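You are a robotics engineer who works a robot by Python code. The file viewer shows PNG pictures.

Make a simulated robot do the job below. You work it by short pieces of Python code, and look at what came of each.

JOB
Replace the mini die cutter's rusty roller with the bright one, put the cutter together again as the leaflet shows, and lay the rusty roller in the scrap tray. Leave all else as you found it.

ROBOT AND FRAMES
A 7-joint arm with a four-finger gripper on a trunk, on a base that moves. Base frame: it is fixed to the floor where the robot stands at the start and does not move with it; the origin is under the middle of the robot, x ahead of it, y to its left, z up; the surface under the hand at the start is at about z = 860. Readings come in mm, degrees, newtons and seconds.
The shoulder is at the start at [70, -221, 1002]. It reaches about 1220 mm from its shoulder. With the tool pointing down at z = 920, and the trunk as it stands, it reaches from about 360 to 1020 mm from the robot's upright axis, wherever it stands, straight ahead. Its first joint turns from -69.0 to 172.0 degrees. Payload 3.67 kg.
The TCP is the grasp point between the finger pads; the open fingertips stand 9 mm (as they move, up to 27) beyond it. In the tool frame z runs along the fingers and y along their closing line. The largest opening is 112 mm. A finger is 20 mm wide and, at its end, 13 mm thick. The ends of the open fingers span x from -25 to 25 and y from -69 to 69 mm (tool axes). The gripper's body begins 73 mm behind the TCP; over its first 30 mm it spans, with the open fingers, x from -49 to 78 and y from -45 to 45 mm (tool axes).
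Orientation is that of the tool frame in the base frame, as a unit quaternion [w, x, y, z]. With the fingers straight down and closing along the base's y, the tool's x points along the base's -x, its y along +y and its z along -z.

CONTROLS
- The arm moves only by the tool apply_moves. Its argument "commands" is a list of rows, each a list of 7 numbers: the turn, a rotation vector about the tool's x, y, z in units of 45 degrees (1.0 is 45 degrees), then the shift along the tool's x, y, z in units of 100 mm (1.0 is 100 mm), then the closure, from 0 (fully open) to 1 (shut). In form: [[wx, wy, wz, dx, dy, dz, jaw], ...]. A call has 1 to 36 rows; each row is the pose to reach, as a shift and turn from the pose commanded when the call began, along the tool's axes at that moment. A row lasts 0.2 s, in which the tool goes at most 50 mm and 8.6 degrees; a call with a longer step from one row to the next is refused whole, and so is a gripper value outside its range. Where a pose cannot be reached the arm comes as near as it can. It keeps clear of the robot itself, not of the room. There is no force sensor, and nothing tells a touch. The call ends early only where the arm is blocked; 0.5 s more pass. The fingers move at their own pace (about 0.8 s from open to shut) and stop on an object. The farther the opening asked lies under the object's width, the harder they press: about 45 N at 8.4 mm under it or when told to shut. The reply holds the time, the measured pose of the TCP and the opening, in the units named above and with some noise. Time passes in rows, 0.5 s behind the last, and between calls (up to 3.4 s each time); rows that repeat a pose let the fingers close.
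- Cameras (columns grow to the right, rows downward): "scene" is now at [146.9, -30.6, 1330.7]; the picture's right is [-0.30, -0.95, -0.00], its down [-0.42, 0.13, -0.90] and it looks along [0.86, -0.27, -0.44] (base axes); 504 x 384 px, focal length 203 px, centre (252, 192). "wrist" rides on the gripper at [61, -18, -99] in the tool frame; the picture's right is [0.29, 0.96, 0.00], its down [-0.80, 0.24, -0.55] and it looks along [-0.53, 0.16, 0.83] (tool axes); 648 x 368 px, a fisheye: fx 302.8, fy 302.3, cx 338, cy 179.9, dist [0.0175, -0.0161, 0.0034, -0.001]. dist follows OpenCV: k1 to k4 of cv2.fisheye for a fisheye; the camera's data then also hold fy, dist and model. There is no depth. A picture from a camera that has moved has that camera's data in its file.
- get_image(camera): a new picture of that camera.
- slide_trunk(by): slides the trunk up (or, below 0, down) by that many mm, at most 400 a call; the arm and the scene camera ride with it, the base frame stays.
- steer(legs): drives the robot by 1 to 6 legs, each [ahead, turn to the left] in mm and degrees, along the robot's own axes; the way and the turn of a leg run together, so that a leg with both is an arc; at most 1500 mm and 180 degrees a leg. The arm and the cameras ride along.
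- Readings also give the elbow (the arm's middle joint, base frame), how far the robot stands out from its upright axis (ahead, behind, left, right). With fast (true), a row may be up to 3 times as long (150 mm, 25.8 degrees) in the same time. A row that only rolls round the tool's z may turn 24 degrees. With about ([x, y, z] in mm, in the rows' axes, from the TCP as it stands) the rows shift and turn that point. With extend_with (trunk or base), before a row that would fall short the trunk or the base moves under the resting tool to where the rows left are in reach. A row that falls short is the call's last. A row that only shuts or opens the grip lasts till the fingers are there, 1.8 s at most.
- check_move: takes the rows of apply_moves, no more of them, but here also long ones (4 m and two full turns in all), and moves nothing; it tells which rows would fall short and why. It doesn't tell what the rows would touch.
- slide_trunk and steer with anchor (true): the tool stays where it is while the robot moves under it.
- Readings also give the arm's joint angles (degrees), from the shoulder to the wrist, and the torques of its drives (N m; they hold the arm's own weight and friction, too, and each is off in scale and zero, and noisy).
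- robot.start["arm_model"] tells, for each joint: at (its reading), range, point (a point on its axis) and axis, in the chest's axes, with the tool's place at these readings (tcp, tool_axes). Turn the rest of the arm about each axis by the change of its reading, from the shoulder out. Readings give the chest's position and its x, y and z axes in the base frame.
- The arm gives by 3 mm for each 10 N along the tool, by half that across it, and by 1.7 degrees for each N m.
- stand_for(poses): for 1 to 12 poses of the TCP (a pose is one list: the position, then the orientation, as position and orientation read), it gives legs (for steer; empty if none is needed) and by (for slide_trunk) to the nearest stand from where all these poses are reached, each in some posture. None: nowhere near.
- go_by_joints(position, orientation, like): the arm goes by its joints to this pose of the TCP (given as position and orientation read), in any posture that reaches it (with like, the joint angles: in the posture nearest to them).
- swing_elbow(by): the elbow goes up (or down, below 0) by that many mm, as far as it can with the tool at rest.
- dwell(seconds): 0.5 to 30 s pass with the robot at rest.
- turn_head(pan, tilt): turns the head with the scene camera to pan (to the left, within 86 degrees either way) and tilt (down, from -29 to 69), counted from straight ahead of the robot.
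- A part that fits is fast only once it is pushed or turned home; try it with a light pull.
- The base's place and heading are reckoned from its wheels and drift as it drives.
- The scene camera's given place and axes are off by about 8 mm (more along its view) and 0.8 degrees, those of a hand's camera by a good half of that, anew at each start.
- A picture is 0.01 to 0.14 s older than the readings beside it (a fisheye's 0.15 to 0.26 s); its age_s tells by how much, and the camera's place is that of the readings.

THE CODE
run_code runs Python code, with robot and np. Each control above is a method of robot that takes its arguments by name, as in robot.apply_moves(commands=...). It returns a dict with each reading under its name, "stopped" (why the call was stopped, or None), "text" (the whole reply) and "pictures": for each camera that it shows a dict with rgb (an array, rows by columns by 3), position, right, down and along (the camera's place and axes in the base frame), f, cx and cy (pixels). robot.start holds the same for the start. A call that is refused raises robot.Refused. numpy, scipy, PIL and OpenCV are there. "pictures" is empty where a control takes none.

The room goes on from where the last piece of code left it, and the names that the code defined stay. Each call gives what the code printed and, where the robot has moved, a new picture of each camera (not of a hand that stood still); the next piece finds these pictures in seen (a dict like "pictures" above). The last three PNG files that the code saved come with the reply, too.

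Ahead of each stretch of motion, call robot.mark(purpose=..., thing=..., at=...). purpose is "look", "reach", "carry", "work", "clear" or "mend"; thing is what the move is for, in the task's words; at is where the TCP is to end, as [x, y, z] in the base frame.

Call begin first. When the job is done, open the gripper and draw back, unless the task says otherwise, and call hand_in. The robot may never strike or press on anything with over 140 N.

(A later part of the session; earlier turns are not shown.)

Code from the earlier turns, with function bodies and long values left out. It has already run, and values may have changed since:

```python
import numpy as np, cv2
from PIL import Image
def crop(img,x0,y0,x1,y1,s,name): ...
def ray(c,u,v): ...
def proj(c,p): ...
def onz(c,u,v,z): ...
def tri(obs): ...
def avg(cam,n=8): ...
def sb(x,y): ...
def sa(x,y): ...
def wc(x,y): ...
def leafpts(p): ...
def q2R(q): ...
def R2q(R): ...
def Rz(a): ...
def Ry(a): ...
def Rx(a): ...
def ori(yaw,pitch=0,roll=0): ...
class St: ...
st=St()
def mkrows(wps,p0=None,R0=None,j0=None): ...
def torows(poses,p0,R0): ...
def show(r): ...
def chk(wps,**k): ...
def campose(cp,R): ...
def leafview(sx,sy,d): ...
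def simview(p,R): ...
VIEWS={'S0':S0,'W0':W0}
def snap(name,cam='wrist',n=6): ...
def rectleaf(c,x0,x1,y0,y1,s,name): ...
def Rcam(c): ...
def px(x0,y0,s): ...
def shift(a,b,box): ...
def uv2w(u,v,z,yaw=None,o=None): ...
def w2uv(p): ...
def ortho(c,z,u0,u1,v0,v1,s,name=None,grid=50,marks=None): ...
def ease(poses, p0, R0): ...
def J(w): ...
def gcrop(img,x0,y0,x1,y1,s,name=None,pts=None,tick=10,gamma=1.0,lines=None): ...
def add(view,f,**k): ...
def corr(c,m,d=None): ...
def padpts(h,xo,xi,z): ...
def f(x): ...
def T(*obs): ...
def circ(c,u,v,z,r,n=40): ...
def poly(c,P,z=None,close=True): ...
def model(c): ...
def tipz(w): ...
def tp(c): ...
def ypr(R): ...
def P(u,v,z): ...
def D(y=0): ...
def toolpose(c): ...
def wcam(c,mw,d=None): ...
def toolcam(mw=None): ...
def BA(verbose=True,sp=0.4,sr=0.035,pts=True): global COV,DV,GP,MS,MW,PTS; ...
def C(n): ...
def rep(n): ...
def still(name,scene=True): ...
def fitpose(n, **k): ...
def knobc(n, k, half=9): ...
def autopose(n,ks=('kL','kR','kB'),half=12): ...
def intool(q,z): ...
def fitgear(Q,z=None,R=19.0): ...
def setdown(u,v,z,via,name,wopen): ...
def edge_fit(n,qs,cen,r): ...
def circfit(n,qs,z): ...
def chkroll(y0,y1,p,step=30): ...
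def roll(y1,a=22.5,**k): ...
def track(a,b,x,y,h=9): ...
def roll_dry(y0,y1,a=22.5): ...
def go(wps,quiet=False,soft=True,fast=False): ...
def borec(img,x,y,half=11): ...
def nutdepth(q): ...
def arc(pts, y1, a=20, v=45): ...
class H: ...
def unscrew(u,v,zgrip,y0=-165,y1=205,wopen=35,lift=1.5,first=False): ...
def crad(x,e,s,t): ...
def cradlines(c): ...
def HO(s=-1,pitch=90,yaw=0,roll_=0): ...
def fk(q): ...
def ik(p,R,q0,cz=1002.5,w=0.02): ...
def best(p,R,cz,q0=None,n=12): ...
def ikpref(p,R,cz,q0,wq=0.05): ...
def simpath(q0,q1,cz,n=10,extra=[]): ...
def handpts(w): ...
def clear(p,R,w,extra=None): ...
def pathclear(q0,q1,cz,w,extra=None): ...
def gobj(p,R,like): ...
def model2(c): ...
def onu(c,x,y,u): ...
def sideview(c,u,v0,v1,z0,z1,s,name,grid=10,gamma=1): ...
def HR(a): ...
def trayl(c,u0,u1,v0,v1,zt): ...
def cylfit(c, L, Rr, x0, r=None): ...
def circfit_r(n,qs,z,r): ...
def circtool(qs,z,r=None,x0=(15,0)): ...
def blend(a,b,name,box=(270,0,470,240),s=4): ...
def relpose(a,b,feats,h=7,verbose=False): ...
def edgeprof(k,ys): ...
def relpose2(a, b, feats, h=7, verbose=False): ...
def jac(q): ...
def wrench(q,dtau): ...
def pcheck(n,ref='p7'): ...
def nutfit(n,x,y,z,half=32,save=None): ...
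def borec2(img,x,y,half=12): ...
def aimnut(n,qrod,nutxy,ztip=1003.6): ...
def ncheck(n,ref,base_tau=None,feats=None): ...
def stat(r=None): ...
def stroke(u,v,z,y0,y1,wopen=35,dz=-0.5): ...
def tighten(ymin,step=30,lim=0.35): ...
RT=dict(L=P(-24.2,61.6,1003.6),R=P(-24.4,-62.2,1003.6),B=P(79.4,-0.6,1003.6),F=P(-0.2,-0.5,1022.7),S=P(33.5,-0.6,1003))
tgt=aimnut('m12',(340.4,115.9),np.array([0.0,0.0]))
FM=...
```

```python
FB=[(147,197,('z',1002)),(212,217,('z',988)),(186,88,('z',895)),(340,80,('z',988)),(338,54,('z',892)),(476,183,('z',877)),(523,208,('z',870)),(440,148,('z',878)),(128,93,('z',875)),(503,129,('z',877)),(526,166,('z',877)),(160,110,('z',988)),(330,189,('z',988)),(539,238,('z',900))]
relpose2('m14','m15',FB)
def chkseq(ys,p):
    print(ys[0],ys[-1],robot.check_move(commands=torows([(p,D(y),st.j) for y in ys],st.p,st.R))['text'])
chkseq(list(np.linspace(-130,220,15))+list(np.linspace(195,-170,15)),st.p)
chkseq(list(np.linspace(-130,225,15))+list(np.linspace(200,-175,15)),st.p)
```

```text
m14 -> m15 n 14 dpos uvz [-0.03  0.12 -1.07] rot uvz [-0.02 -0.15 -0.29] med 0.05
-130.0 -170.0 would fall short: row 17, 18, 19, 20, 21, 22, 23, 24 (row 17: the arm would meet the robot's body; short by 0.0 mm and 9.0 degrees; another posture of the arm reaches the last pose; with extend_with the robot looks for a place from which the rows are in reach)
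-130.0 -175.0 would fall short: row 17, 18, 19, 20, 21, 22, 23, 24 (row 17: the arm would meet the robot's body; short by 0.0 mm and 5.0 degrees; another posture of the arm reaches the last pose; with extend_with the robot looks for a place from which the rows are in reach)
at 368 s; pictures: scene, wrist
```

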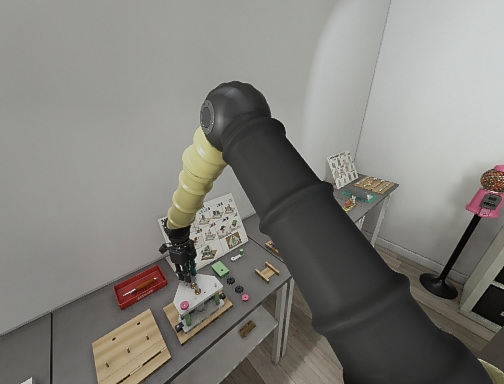

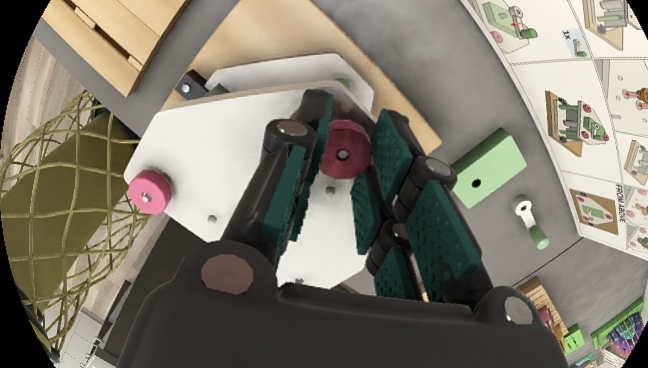

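```python
for a,b in ((210,-150),(210,-165),(216,-150),(216,-162),(200,-160),(205,-170)):
    chkseq(list(np.linspace(-150,a,17)[1:])+list(np.linspace(a,b,17)[1:]),st.p); print('   ^',a,b)
```

```text
-127.5 -150.0 would fall short: row 18, 19, 20, 21, 22, 23, 24, 25, 26 (row 18: the arm would meet the robot's body; short by 0.0 mm and 14.0 degrees; another posture of the arm reaches the last pose; with extend_with the robot looks for a place from which the rows are in reach)
   ^ 210 -150
-127.5 -165.0 would fall short: row 18, 19, 20, 21, 22, 23, 24, 25 (row 18: the arm would meet the robot's body; short by 0.0 mm and 15.0 degrees; another posture of the arm reaches the last pose; with extend_with the robot looks for a place from which the rows are in reach)
   ^ 210 -165
-127.125 -150.0 would fall short: row 18, 19, 20, 21, 22, 23, 24, 25, 26 (row 18: the arm would meet the robot's body; short by 0.0 mm and 8.0 degrees; another posture of the arm reaches the last pose; with extend_with the robot looks for a place from which the rows are in reach)
   ^ 216 -150
-127.125 -162.0 would fall short: row 18, 19, 20, 21, 22, 23, 24, 25 (row 18: the arm would meet the robot's body; short by 1.0 mm and 9.0 degrees; another posture of the arm reaches the last pose; with extend_with the robot looks for a place from which the rows are in reach)
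   ^ 216 -162
-128.125 -160.0 every row is in reach
   ^ 200 -160
-127.8125 -170.0 every row is in reach
   ^ 205 -170
at 368 s; pictures: scene, wrist
```

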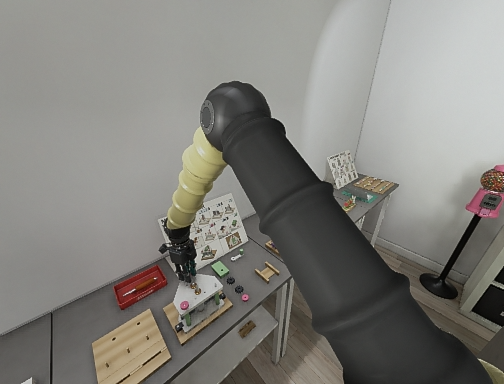

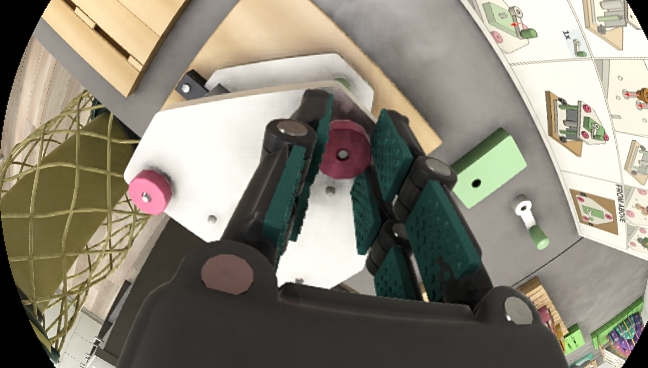

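```python
for a,b in ((205,-176),(205,-185),(205,-195),(205,-205)):
    chkseq(list(np.linspace(-150,a,17)[1:])+list(np.linspace(a,b,19)[1:]),st.p); print('   ^',a,b)
```

```text
-127.8125 -176.0 every row is in reach
   ^ 205 -176
-127.8125 -185.0 would fall short: row 34 (row 34: the arm would meet the robot's body; short by 0.0 mm and 3.0 degrees; another posture of the arm reaches the last pose; with extend_with the robot looks for a place from which the rows are in reach)
   ^ 205 -185
-127.8125 -195.0 would fall short: row 34 (row 34: the arm would meet the robot's body; short by 0.0 mm and 13.0 degrees; another posture of the arm reaches the last pose; with extend_with the robot looks for a place from which the rows are in reach)
   ^ 205 -195
-127.8125 -205.0 would fall short: row 34 (row 34: the arm would meet the robot's body; short by 0.0 mm and 23.0 degrees; another posture of the arm reaches the last pose; with extend_with the robot looks for a place from which the rows are in reach)
   ^ 205 -205
at 368 s; pictures: scene, wrist
```

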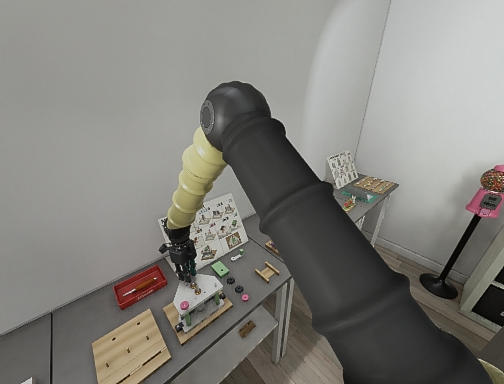

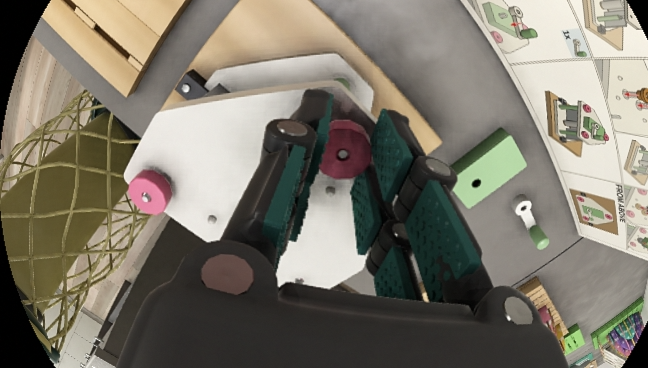

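```python
stroke(79.3,-0.2,1022.0,205,-155,wopen=32)
stroke(79.3,-0.2,1021.2,205,-155,wopen=32)
stroke(79.3,-0.2,1020.5,205,-155,wopen=32,dz=-0.3)
still('m16')
Image.fromarray(np.concatenate([np.array(gcrop(VIEWS[k]['rgb'],325,138,361,174,12,gamma=.7)) for k in ('m15','m16','m8','k1')],1)).save('a.png')
```

```text
t 376.2 uvz [  80.51   -1.63 1021.7 ] zerr 0.2 open 23.9 rot err z -0.49 tau7 0.44 q [125.2, -5.9, 22.6, 91.2, -24.7, -37.8, 169.8] tau1 49.82
t 384.5 uvz [  78.64   -0.16 1020.3 ] zerr -0.4 open 23.6 rot err z -0.49 tau7 0.34 q [125.3, -6.6, 21.8, 91.1, -23.2, -37.5, 168.6] tau1 50.48
t 392.8 uvz [  80.41   -0.61 1019.8 ] zerr -0.4 open 24.1 rot err z 0.02 tau7 0.67 q [125.7, -7.5, 20.9, 91.0, -21.4, -37.3, 167.1] tau1 51.31
at 393 s; pictures: scene, wrist, a.png
```

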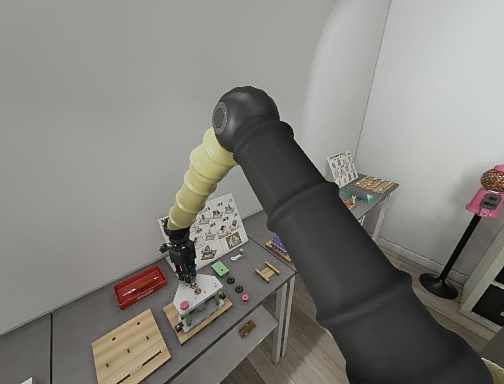

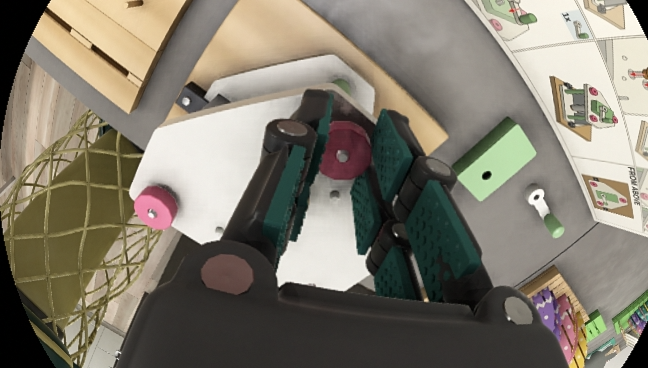

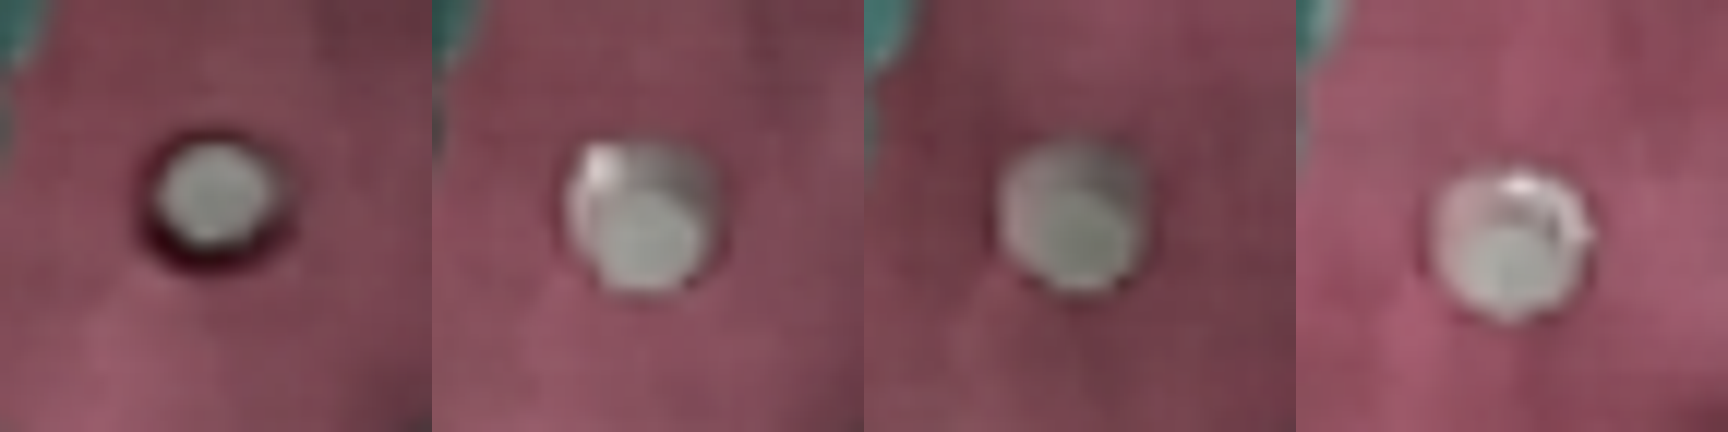

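```python
stroke(79.3,-0.2,1020.4,195,180,wopen=32,dz=0)
print(tighten(60,step=25,lim=0.42))
snap('m17')
```

```text
t 398.2 uvz [  80.24   -0.75 1019.9 ] zerr -0.5 open 24.6 rot err z 0.59 tau7 0.75 q [102.2, 19.1, 62.5, 91.0, -77.9, -66.9, -137.5] tau1 53.95
yaw 155 t 398.9 uvz [  80.37   -0.7  1019.9 ] zerr -0.5 open 24.6 rot err z 1.12 tau7 0.94 q [103.6, 18.5, 60.7, 91.0, -76.2, -65.5, -113.6] tau1 55.32
yaw 130 t 399.8 uvz [  80.28   -0.66 1019.9 ] zerr -0.5 open 25.2 rot err z 1.28 tau7 1.13 q [104.6, 17.8, 58.9, 91.0, -75.0, -64.1, -89.0] tau1 54.48
True
at 400 s; pictures: scene, wrist
```

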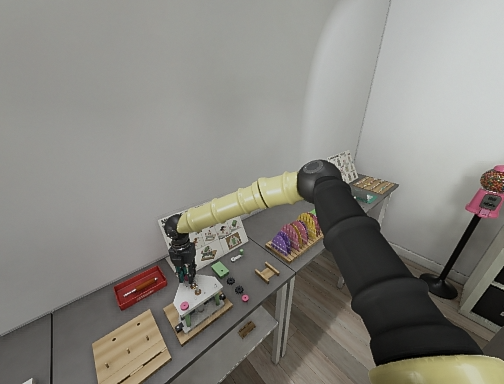

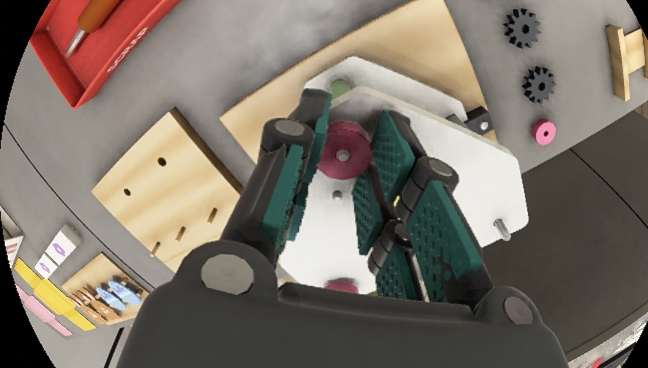

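```python
robot.mark(purpose='clear',thing='rear nut',at=[float(x) for x in P(79.3,-0.2,1046)])
go([dict(j=J(34),jnow=True,n=1),dict(p=P(79.3,-0.2,1046),v=28)],quiet=True)
robot.mark(purpose='reach',thing='right nut',at=[float(x) for x in P(-68.3,-170.7,892.6)])
w=arc([P(10,-115,1046),P(-55,-165,990),P(-68.3,-170.7,935)],195,a=8,v=42)
go([dict(x,a=8.4,v=48,j=J(38)) for x in w])
still('m18'); rep('m18')
b,x=nutfit('m18',342,121,872.4)
Image.fromarray(VIEWS['m18']['rgb']).resize((1296,736),Image.BICUBIC).save('a.png')
```

```text
t 403.5 pos [ 706.6 -183.5  934. ] err [ 0.59 -0.44 -1.  ] rot err [0.32 0.11 0.14] open 38.7 stopped None
   q [101.6, 40.2, 53.5, 105.8, -88.7, -59.8, -156.4] tau [46.55, -0.77, 15.46, -2.9, -0.02, 0.8, 0.48] chest z 1334.0
m18 actual uvz [ -67.59 -171.18  934.12] cmd [ -68.3 -170.7  935. ] ypr [-165.     -0.08    0.16] open 38.7 tau [46.51 -0.51 15.85 -3.22 -0.04  0.83  0.57]
m18 bore [ -67.21 -170.14] outline centre [ -67.2  -170.34] apothem 13.47 flat normal 18.1 rms 0.08
at 404 s; pictures: scene, wrist, a.png
```

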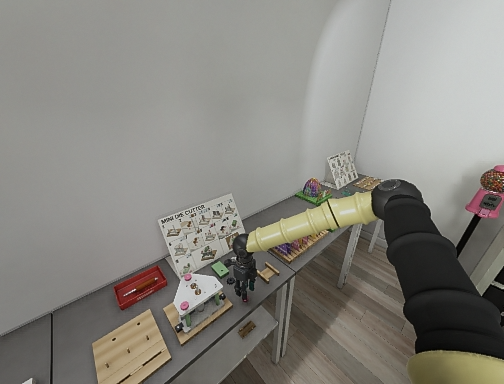

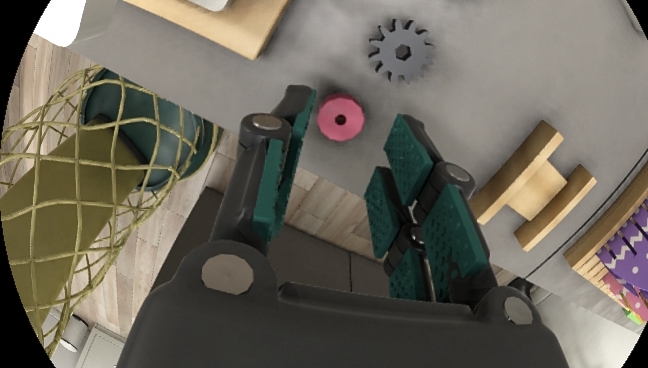

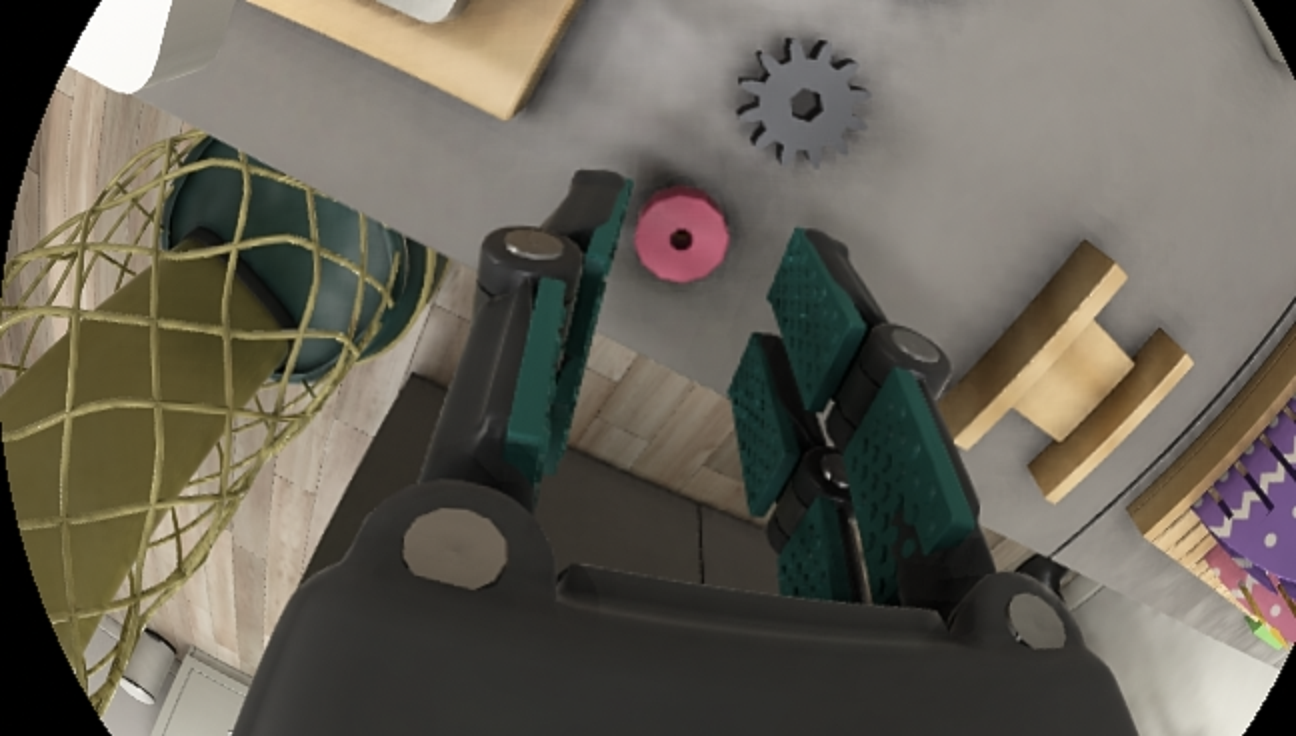

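```python
go([dict(p=P(-67.6,-170.1,904),v=30),dict(p=P(-67.6,-170.1,892.8),v=10),dict(j=J(16),jnow=True,n=2)])
snap('m19'); q=borec2(VIEWS['m19']['rgb'],343,154); print(q,intool(q,20))
robot.mark(purpose='carry',thing='right nut',at=[float(x) for x in P(-24.6,-62,1024)])
go([dict(p=P(-67.6,-170.1,930),v=25),dict(p=P(-56,-145,1040),v=44),dict(p=P(-24.6,-62,1076),R=D(200),v=42)]); st.yaw=200
still('m20'); rep('m20'); c=C('m20')
q=borec2(VIEWS['m20']['rgb'],343,154); print(q,intool(q,20))
pts=proj(c,np.array(list(RT.values()))); print(pts)
gcrop(VIEWS['m20']['rgb'],0,0,648,368,2.4,'a.png',pts=pts)
gcrop(VIEWS['m20']['rgb'],300,90,400,190,9,'b.png',pts=pts,gamma=.8)
chkroll(200,-160,P(-24.6,-62,1024))
```

```text
t 405.9 pos [ 707.1 -181.4  891.7] err [ 0.69  0.83 -1.1 ] rot err [0.43 0.15 0.14] open 24.2 stopped None
   q [98.4, 38.8, 52.6, 103.8, -90.7, -57.2, -155.9] tau [46.11, 0.2, 14.99, -2.65, -0.08, 0.83, 0.57] chest z 1334.1
[342.21 154.8 ] [-0.13  0.05 20.  ]
t 408.1 pos [ 701.8  -66.2 1076.8] err [-0.64 -0.24  0.8 ] rot err [ 0.19 -0.17  0.04] open 24.2 stopped None
   q [109.5, 32.2, 61.1, 107.5, -79.0, -68.1, -154.8] tau [47.38, 0.71, 17.27, -5.49, -0.01, 0.89, 0.53] chest z 1334.2
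m20 actual uvz [ -25.11  -61.86 1076.83] cmd [ -24.6  -62.  1076. ] ypr [-159.96    0.15    0.06] open 24.2 tau [48.04  0.08 16.55 -5.75 -0.08  0.79  0.5 ]
[341.77 154.73] [-0.15 -0.16 20.  ]
[[175.52   8.87]
 [341.61 113.49]
 [364.76 -84.24]
 [273.03  26.83]
 [314.28 -23.62]]
every row is in reach
at 409 s; pictures: scene, wrist, a.png, b.png
```

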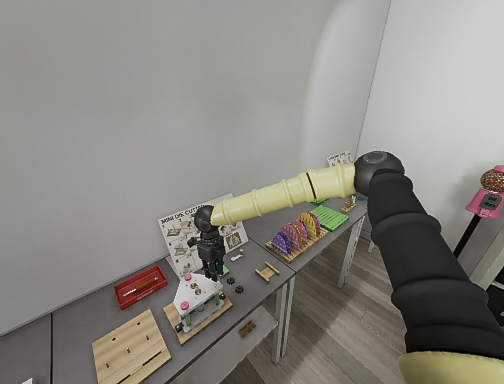

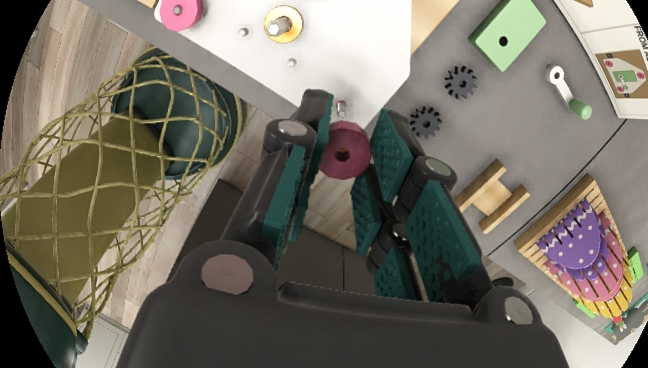

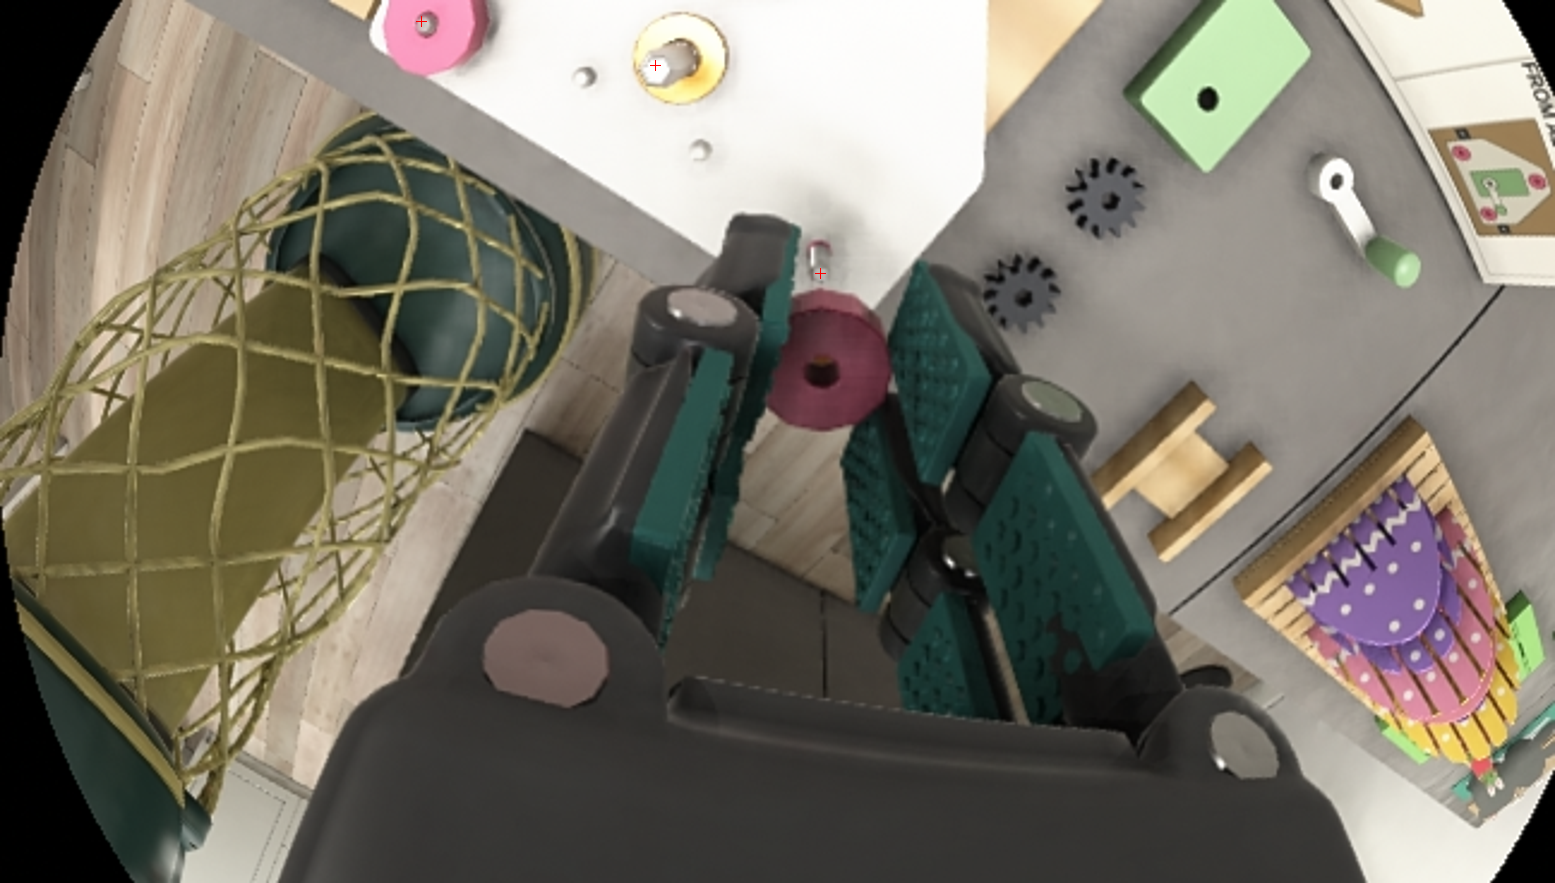

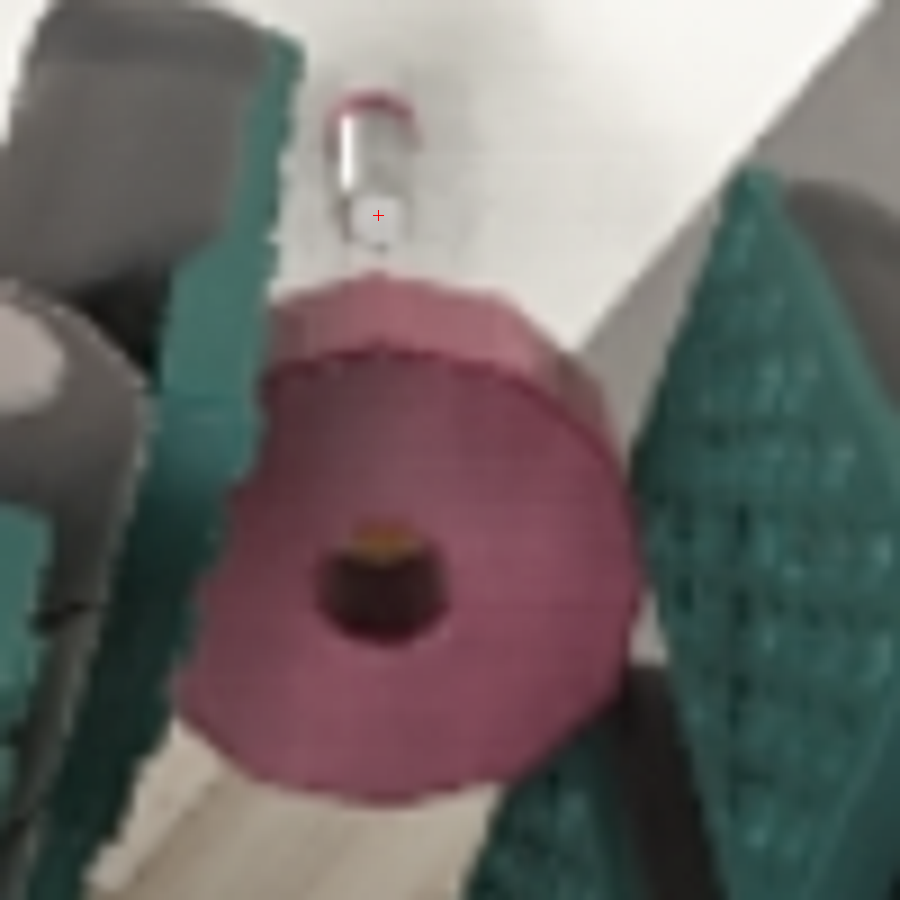

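```python
tgt=aimnut('m20',(341.4,113.9),np.array([-0.2,0.0]))
go([dict(p=P(tgt[0]+0.1,tgt[1],1040),v=15)])
still('m21'); rep('m21')
FM=[(243,32,('z',990)),(292,62,('z',990)),(503,41,('z',877)),(556,75,('z',870)),(460,82,('z',870)),(426,122,('z',870)),(585,111,('z',900)),(503,70,('z',877)),(470,40,('z',877)),(409,75,('z',988)),(498,162,('z',881)),(525,192,('z',881)),(486,230,('z',881)),(296,30,('z',991)),(618,117,('z',860))]
DV['m21']=relpose2('m20','m21',FM); rep('m21'); print(tgt)
```

```text
rod in tool [ 0.03  0.52 73.23] target (measured frame) [-24.71 -62.27] now [-25.11 -61.86] cmd [-24.6 -62. ]
t 409.6 pos [ 702.8  -66.8 1039.7] err [ 0.26 -0.59 -0.3 ] rot err [ 0.19 -0.17  0.04] open 24.2 stopped None
   q [107.7, 31.4, 59.1, 107.0, -80.9, -65.4, -154.2] tau [48.56, 1.45, 16.37, -4.97, -0.05, 0.94, 0.56] chest z 1334.1
m21 actual uvz [ -24.63  -62.59 1040.16] cmd [ -24.61  -62.27 1040.  ] ypr [-159.99    0.08    0.07] open 24.2 tau [47.83  1.   16.7  -5.31  0.    0.84  0.52]
m20 -> m21 n 15 dpos uvz [  0.11  -0.23 -34.98] rot uvz [0.   0.09 0.02] med 0.09
m21 actual uvz [ -24.99  -62.09 1041.85] cmd [ -24.61  -62.27 1040.  ] ypr [-159.94    0.07    0.06] open 24.2 tau [47.83  1.   16.7  -5.31  0.    0.84  0.52]
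[ -24.71  -62.27 1076.83]
at 410 s; pictures: scene, wrist
```

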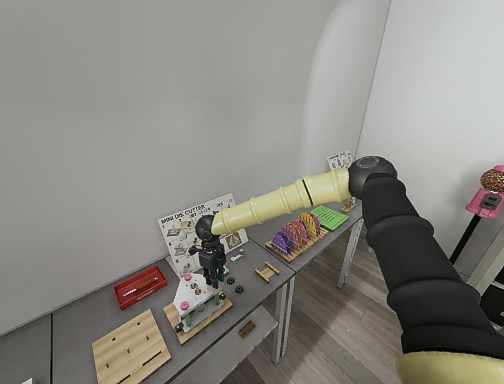

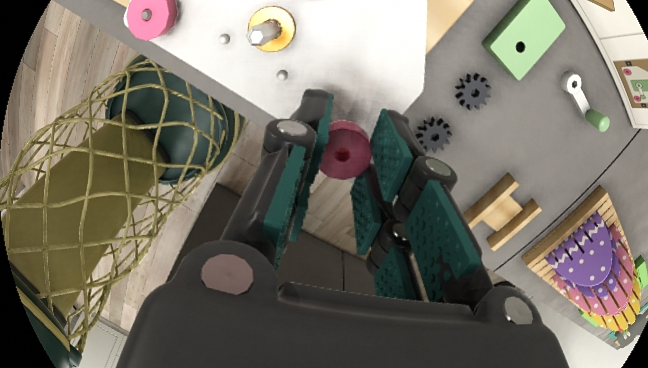

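```python
robot.mark(purpose='work',thing='right nut',at=[float(x) for x in P(-24.3,-62.1,1020)])
go([dict(p=P(-24.1,-62.3,1038.5)),dict(p=P(-24.1,-62.3,1032),v=2.7)],soft=False,quiet=True); stat()
if st.last['position'][2]-st.p[2]<2:
    go([dict(p=P(-24.3,-62.2,1023.3),v=3)],soft=False,quiet=True); stat()
ncheck('m22','m21')
gcrop(VIEWS['m22']['rgb'],300,90,400,190,7,'b.png',gamma=.7)
```

```text
t 411.4 uvz [ -23.89  -62.03 1033.2 ] zerr 1.2 open 24.2 rot err z 0.04 tau7 0.49 q [106.8, 31.3, 59.3, 106.8, -81.7, -65.3, -153.9] tau1 48.17
t 412.3 uvz [ -23.39  -62.14 1024.6 ] zerr 1.3 open 24.2 rot err z 0.04 tau7 0.53 q [106.4, 31.1, 58.8, 106.6, -82.0, -64.7, -153.9] tau1 45.76
m22 actual uvz [ -23.18  -61.89 1024.57] cmd [ -24.3  -62.2 1023.3] ypr [-160.      0.07    0.06] open 24.2 tau [46.44 -1.1  15.63 -5.07 -0.23  1.21  0.67]
F [-1.95 -2.84  3.79] M [0.61 0.06 0.15]
bore [343. 154.] [ 0.38  0.28 20.  ]
at 413 s; pictures: scene, wrist, b.png
```

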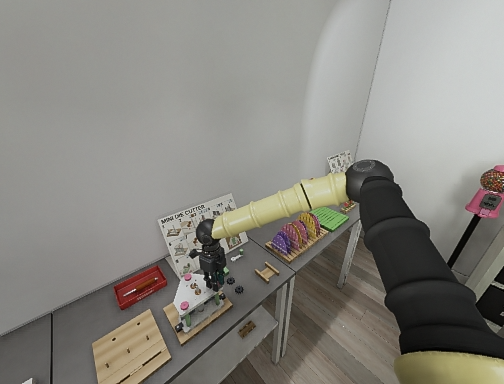

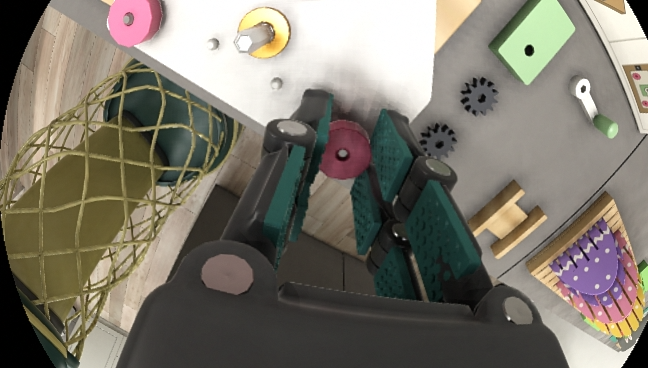

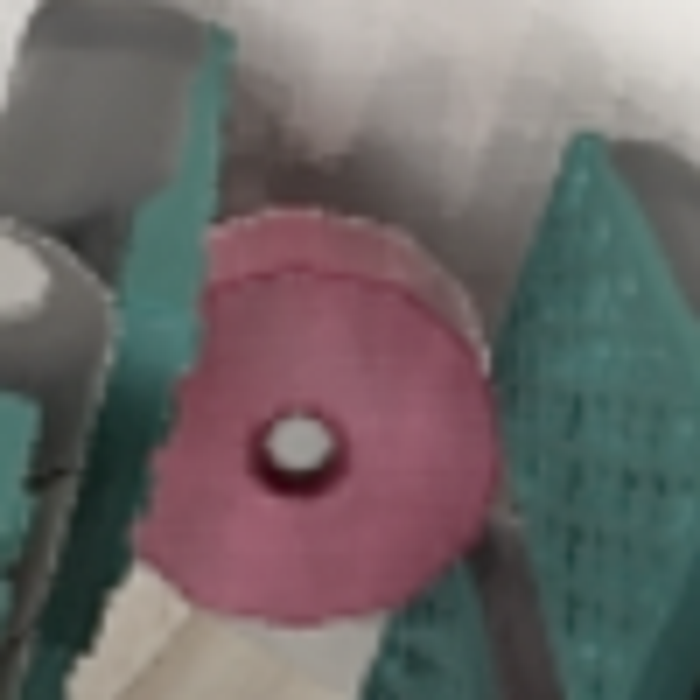

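```python
go([dict(p=P(-24.5,-62.2,1022.5))]+roll(-160,a=23.9),soft=False,quiet=True); stat()
still('m23'); rep('m23')
Image.fromarray(np.concatenate([np.array(gcrop(VIEWS[k]['rgb'],325,138,361,174,12,gamma=.7)) for k in ('m22','m23','m6','m7')],1)).save('a.png')
FRr=[(213,44,('z',990)),(276,83,('z',990)),(529,50,('z',877)),(580,89,('z',870)),(479,96,('z',870)),(612,128,('z',900)),(526,84,('z',877)),(490,48,('z',877)),(431,98,('z',988)),(516,183,('z',881)),(543,212,('z',881)),(128,19,('z',1003)),(245,42,('z',1022))]
relpose2('m22','m23',FRr)
chkseq(list(np.linspace(-160,200,17)[1:])+list(np.linspace(200,-160,17)[1:]),st.p)
```

```text
t 416.8 uvz [ -24.19  -62.22 1024.1 ] zerr 1.6 open 24.2 rot err z -0.11 tau7 0.49 q [131.4, -0.5, 17.4, 106.5, -26.6, -29.0, 172.1] tau1 44.38
m23 actual uvz [ -23.75  -62.29 1023.86] cmd [ -24.5  -62.2 1022.5] ypr [-160.35   -0.16    0.17] open 24.2 tau [ 43.86   6.12   1.58 -11.68  -0.13   0.98   0.49]
m22 -> m23 n 13 dpos uvz [ 0.05 -0.03 -1.15] rot uvz [ 0.13  0.24 -0.37] med 0.05
-137.5 -160.0 would fall short: row 18, 19, 20, 21, 22, 23, 24, 25, 26 (row 18: the arm would meet the robot's body; short by 0.0 mm and 7.0 degrees; another posture of the arm reaches the last pose; with extend_with the robot looks for a place from which the rows are in reach)
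at 417 s; pictures: scene, wrist, a.png
```

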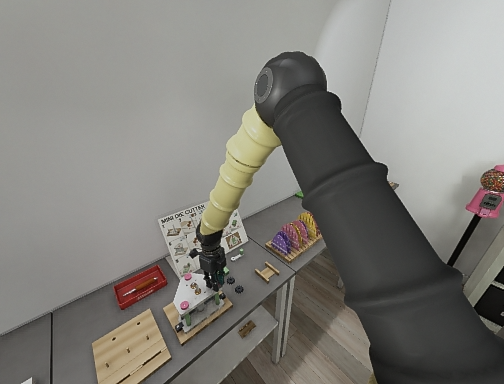

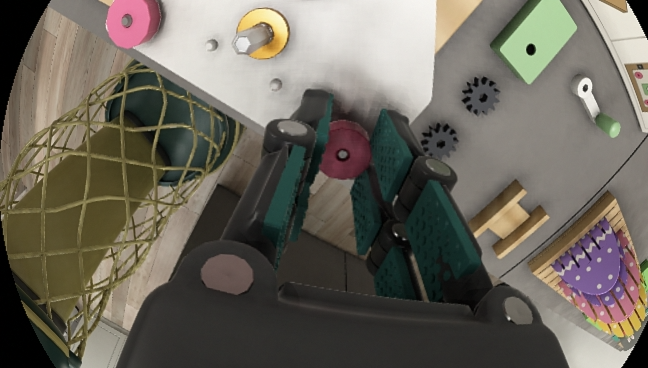

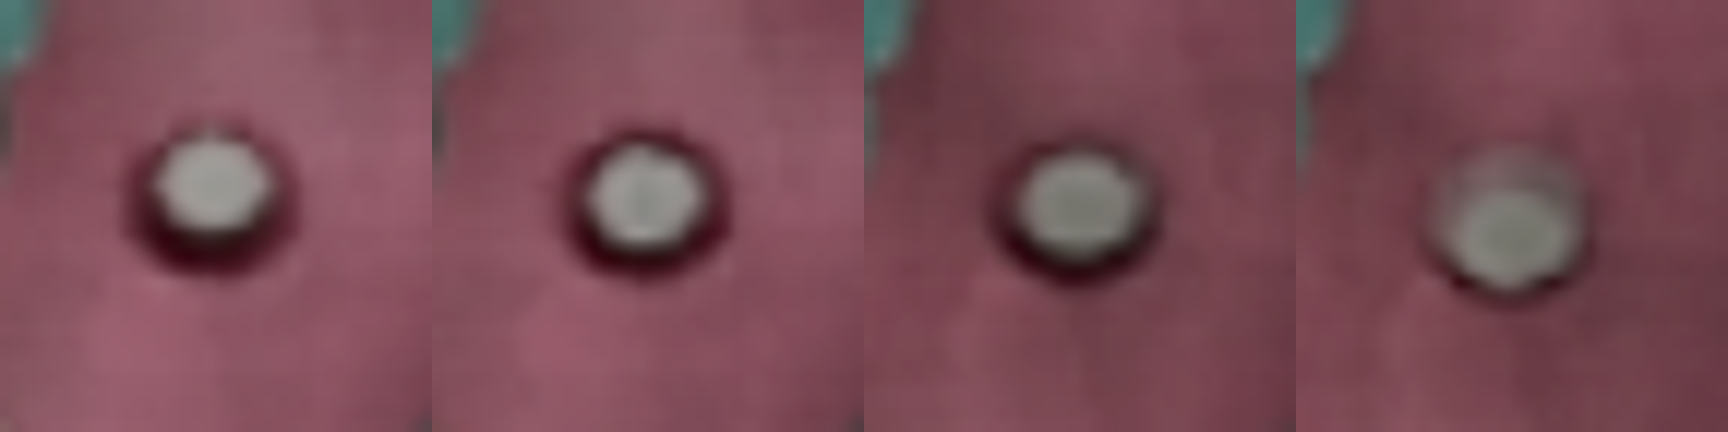

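```python
def safe(a,b):
    ys=list(np.linspace(st.yaw,a,17)[1:])+list(np.linspace(a,b,17)[1:])
    t=robot.check_move(commands=torows([(st.p,D(y),st.j) for y in ys],st.p,st.R))['text']; print(t[:90]); return 'every row' in t
for z,dz in ((1021.8,-.5),(1020.9,-.5),(1020.0,-.3)):
    if not safe(195,-158): break
    stroke(-24.4,-62.1,z,195,-158,dz=dz)
still('m24')
Image.fromarray(np.concatenate([np.array(gcrop(VIEWS[k]['rgb'],325,138,361,174,12,gamma=.7)) for k in ('m23','m24','m8','k1')],1)).save('a.png')
```

```text
every row is in reach
t 425.3 uvz [ -24.39  -62.68 1020.2 ] zerr -1.1 open 24.2 rot err z -0.37 tau7 0.41 q [133.0, -7.6, 11.5, 106.5, -7.5, -26.4, 154.8] tau1 48.23
every row is in reach
t 433.3 uvz [ -24.64  -62.24 1020.3 ] zerr -0.1 open 24.2 rot err z -0.26 tau7 0.39 q [133.8, -12.4, 7.5, 106.7, 7.4, -25.9, 142.1] tau1 46.62
every row is in reach
t 441.2 uvz [ -24.55  -62.28 1019.8 ] zerr 0.1 open 24.3 rot err z -0.62 tau7 0.56 q [133.6, -11.4, 8.4, 106.6, 4.2, -25.9, 145.2] tau1 46.9
at 442 s; pictures: scene, wrist, a.png
```

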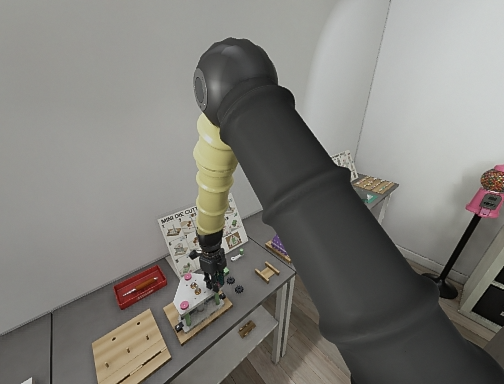

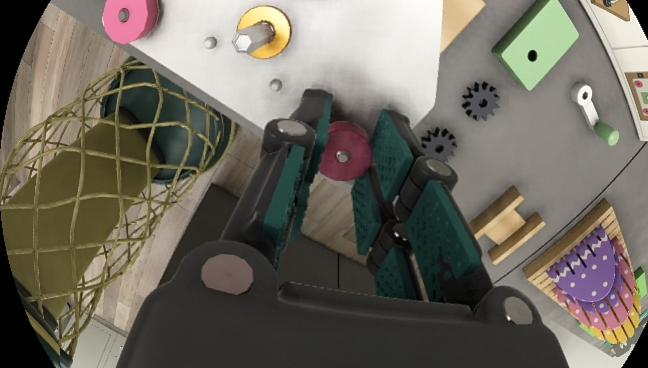

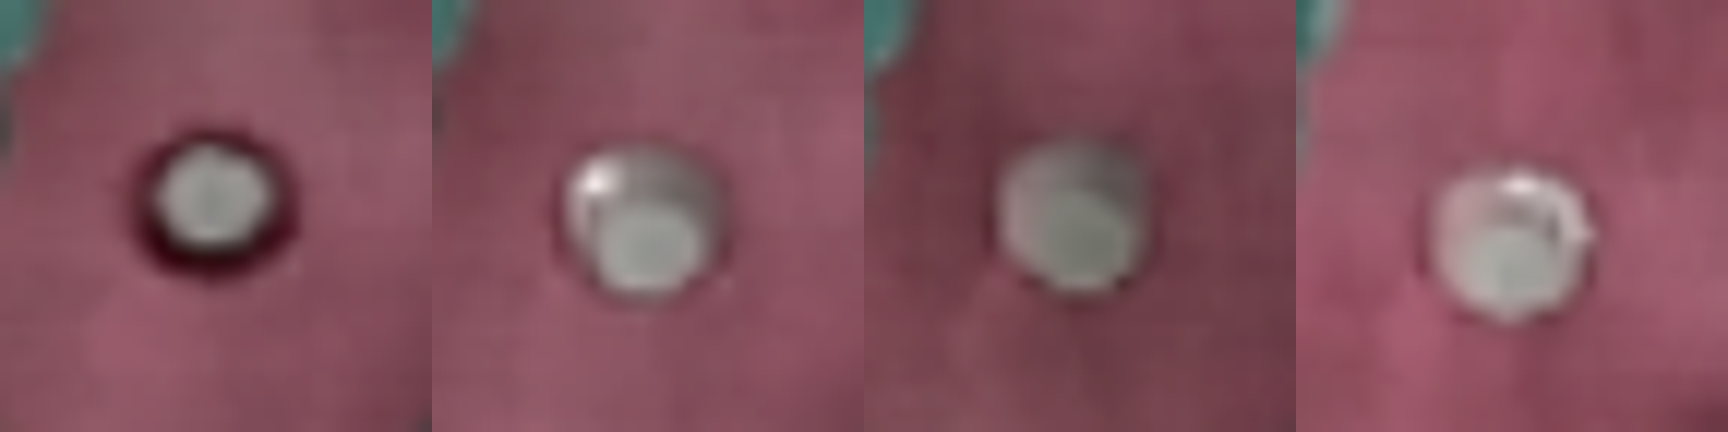

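```python
stroke(-24.4,-62.1,1019.6,100,65,dz=0)
print(tighten(-60,step=22,lim=0.45))
snap('m25')
```

```text
t 446.2 uvz [ -25.04  -61.41 1018.7 ] zerr -0.9 open 26.0 rot err z 0.38 tau7 0.81 q [119.2, 21.0, 40.3, 106.5, -68.2, -48.7, -24.1] tau1 47.93
yaw 43 t 447.2 uvz [ -24.29  -62.94 1020.  ] zerr 0.4 open 23.4 rot err z 0.25 tau7 0.66 q [121.0, 18.9, 37.4, 106.5, -65.0, -46.1, -3.7] tau1 49.63
yaw 21 t 448.1 uvz [ -24.2   -62.98 1020.  ] zerr 0.4 open 24.0 rot err z 0.63 tau7 0.95 q [122.8, 16.5, 34.4, 106.3, -61.1, -43.4, 15.6] tau1 50.16
yaw -1 t 448.9 uvz [ -24.38  -62.9  1020.  ] zerr 0.4 open 24.2 rot err z 1.25 tau7 1.17 q [124.6, 13.8, 31.2, 106.5, -57.4, -40.1, 34.7] tau1 49.08
True
at 449 s; pictures: scene, wrist
```

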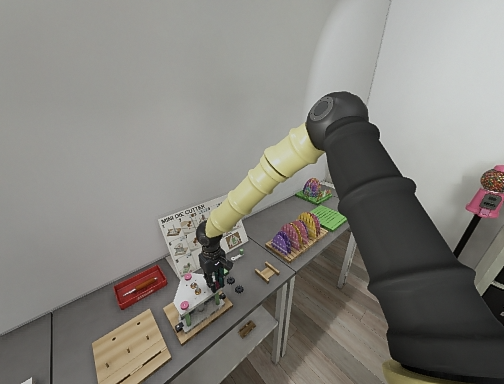

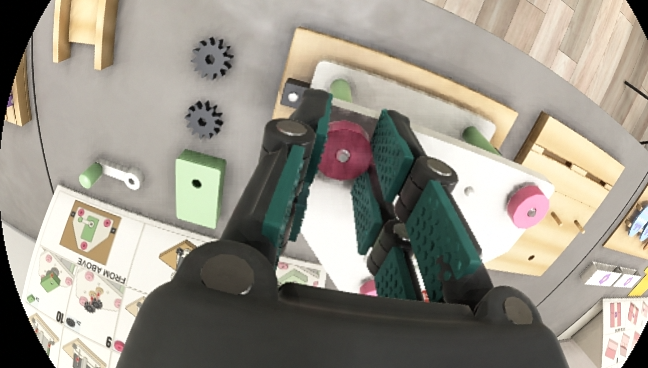

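```python
def hexpts(u,v,z,ph,r=4.62): return np.array([P(u+r*np.cos(np.radians(ph+60*i)),v+r*np.sin(np.radians(ph+60*i)),z) for i in range(7)])
def shaftcrop(n,u,v,z,half=16,s=12,lines=None,gamma=1.6,dz=5):
    q=proj(C(n),P(u,v,z-dz)); x,y=int(q[0]),int(max(half,q[1]))
    return np.array(gcrop(VIEWS[n]['rgb'],x-half,y-half,x+half,y+half,s,lines=lines,gamma=gamma))
rows=[np.concatenate([shaftcrop(k,33.5,-.6,1003) for k in ks],1) for ks in (['m3','m5','m7','m8'],['b8','g6','m0','m2'])]
Image.fromarray(np.concatenate(rows,0)).save('a.png')
rows=[np.concatenate([shaftcrop(k,-.2,-.5,1022.7,half=20,s=10) for k in ks],1) for ks in (['m21','m22','m24','m9'],['m9b','b8','g2','g6'])]
Image.fromarray(np.concatenate(rows,0)).save('b.png')
```

```text
at 449 s; pictures: a.png, b.png
```

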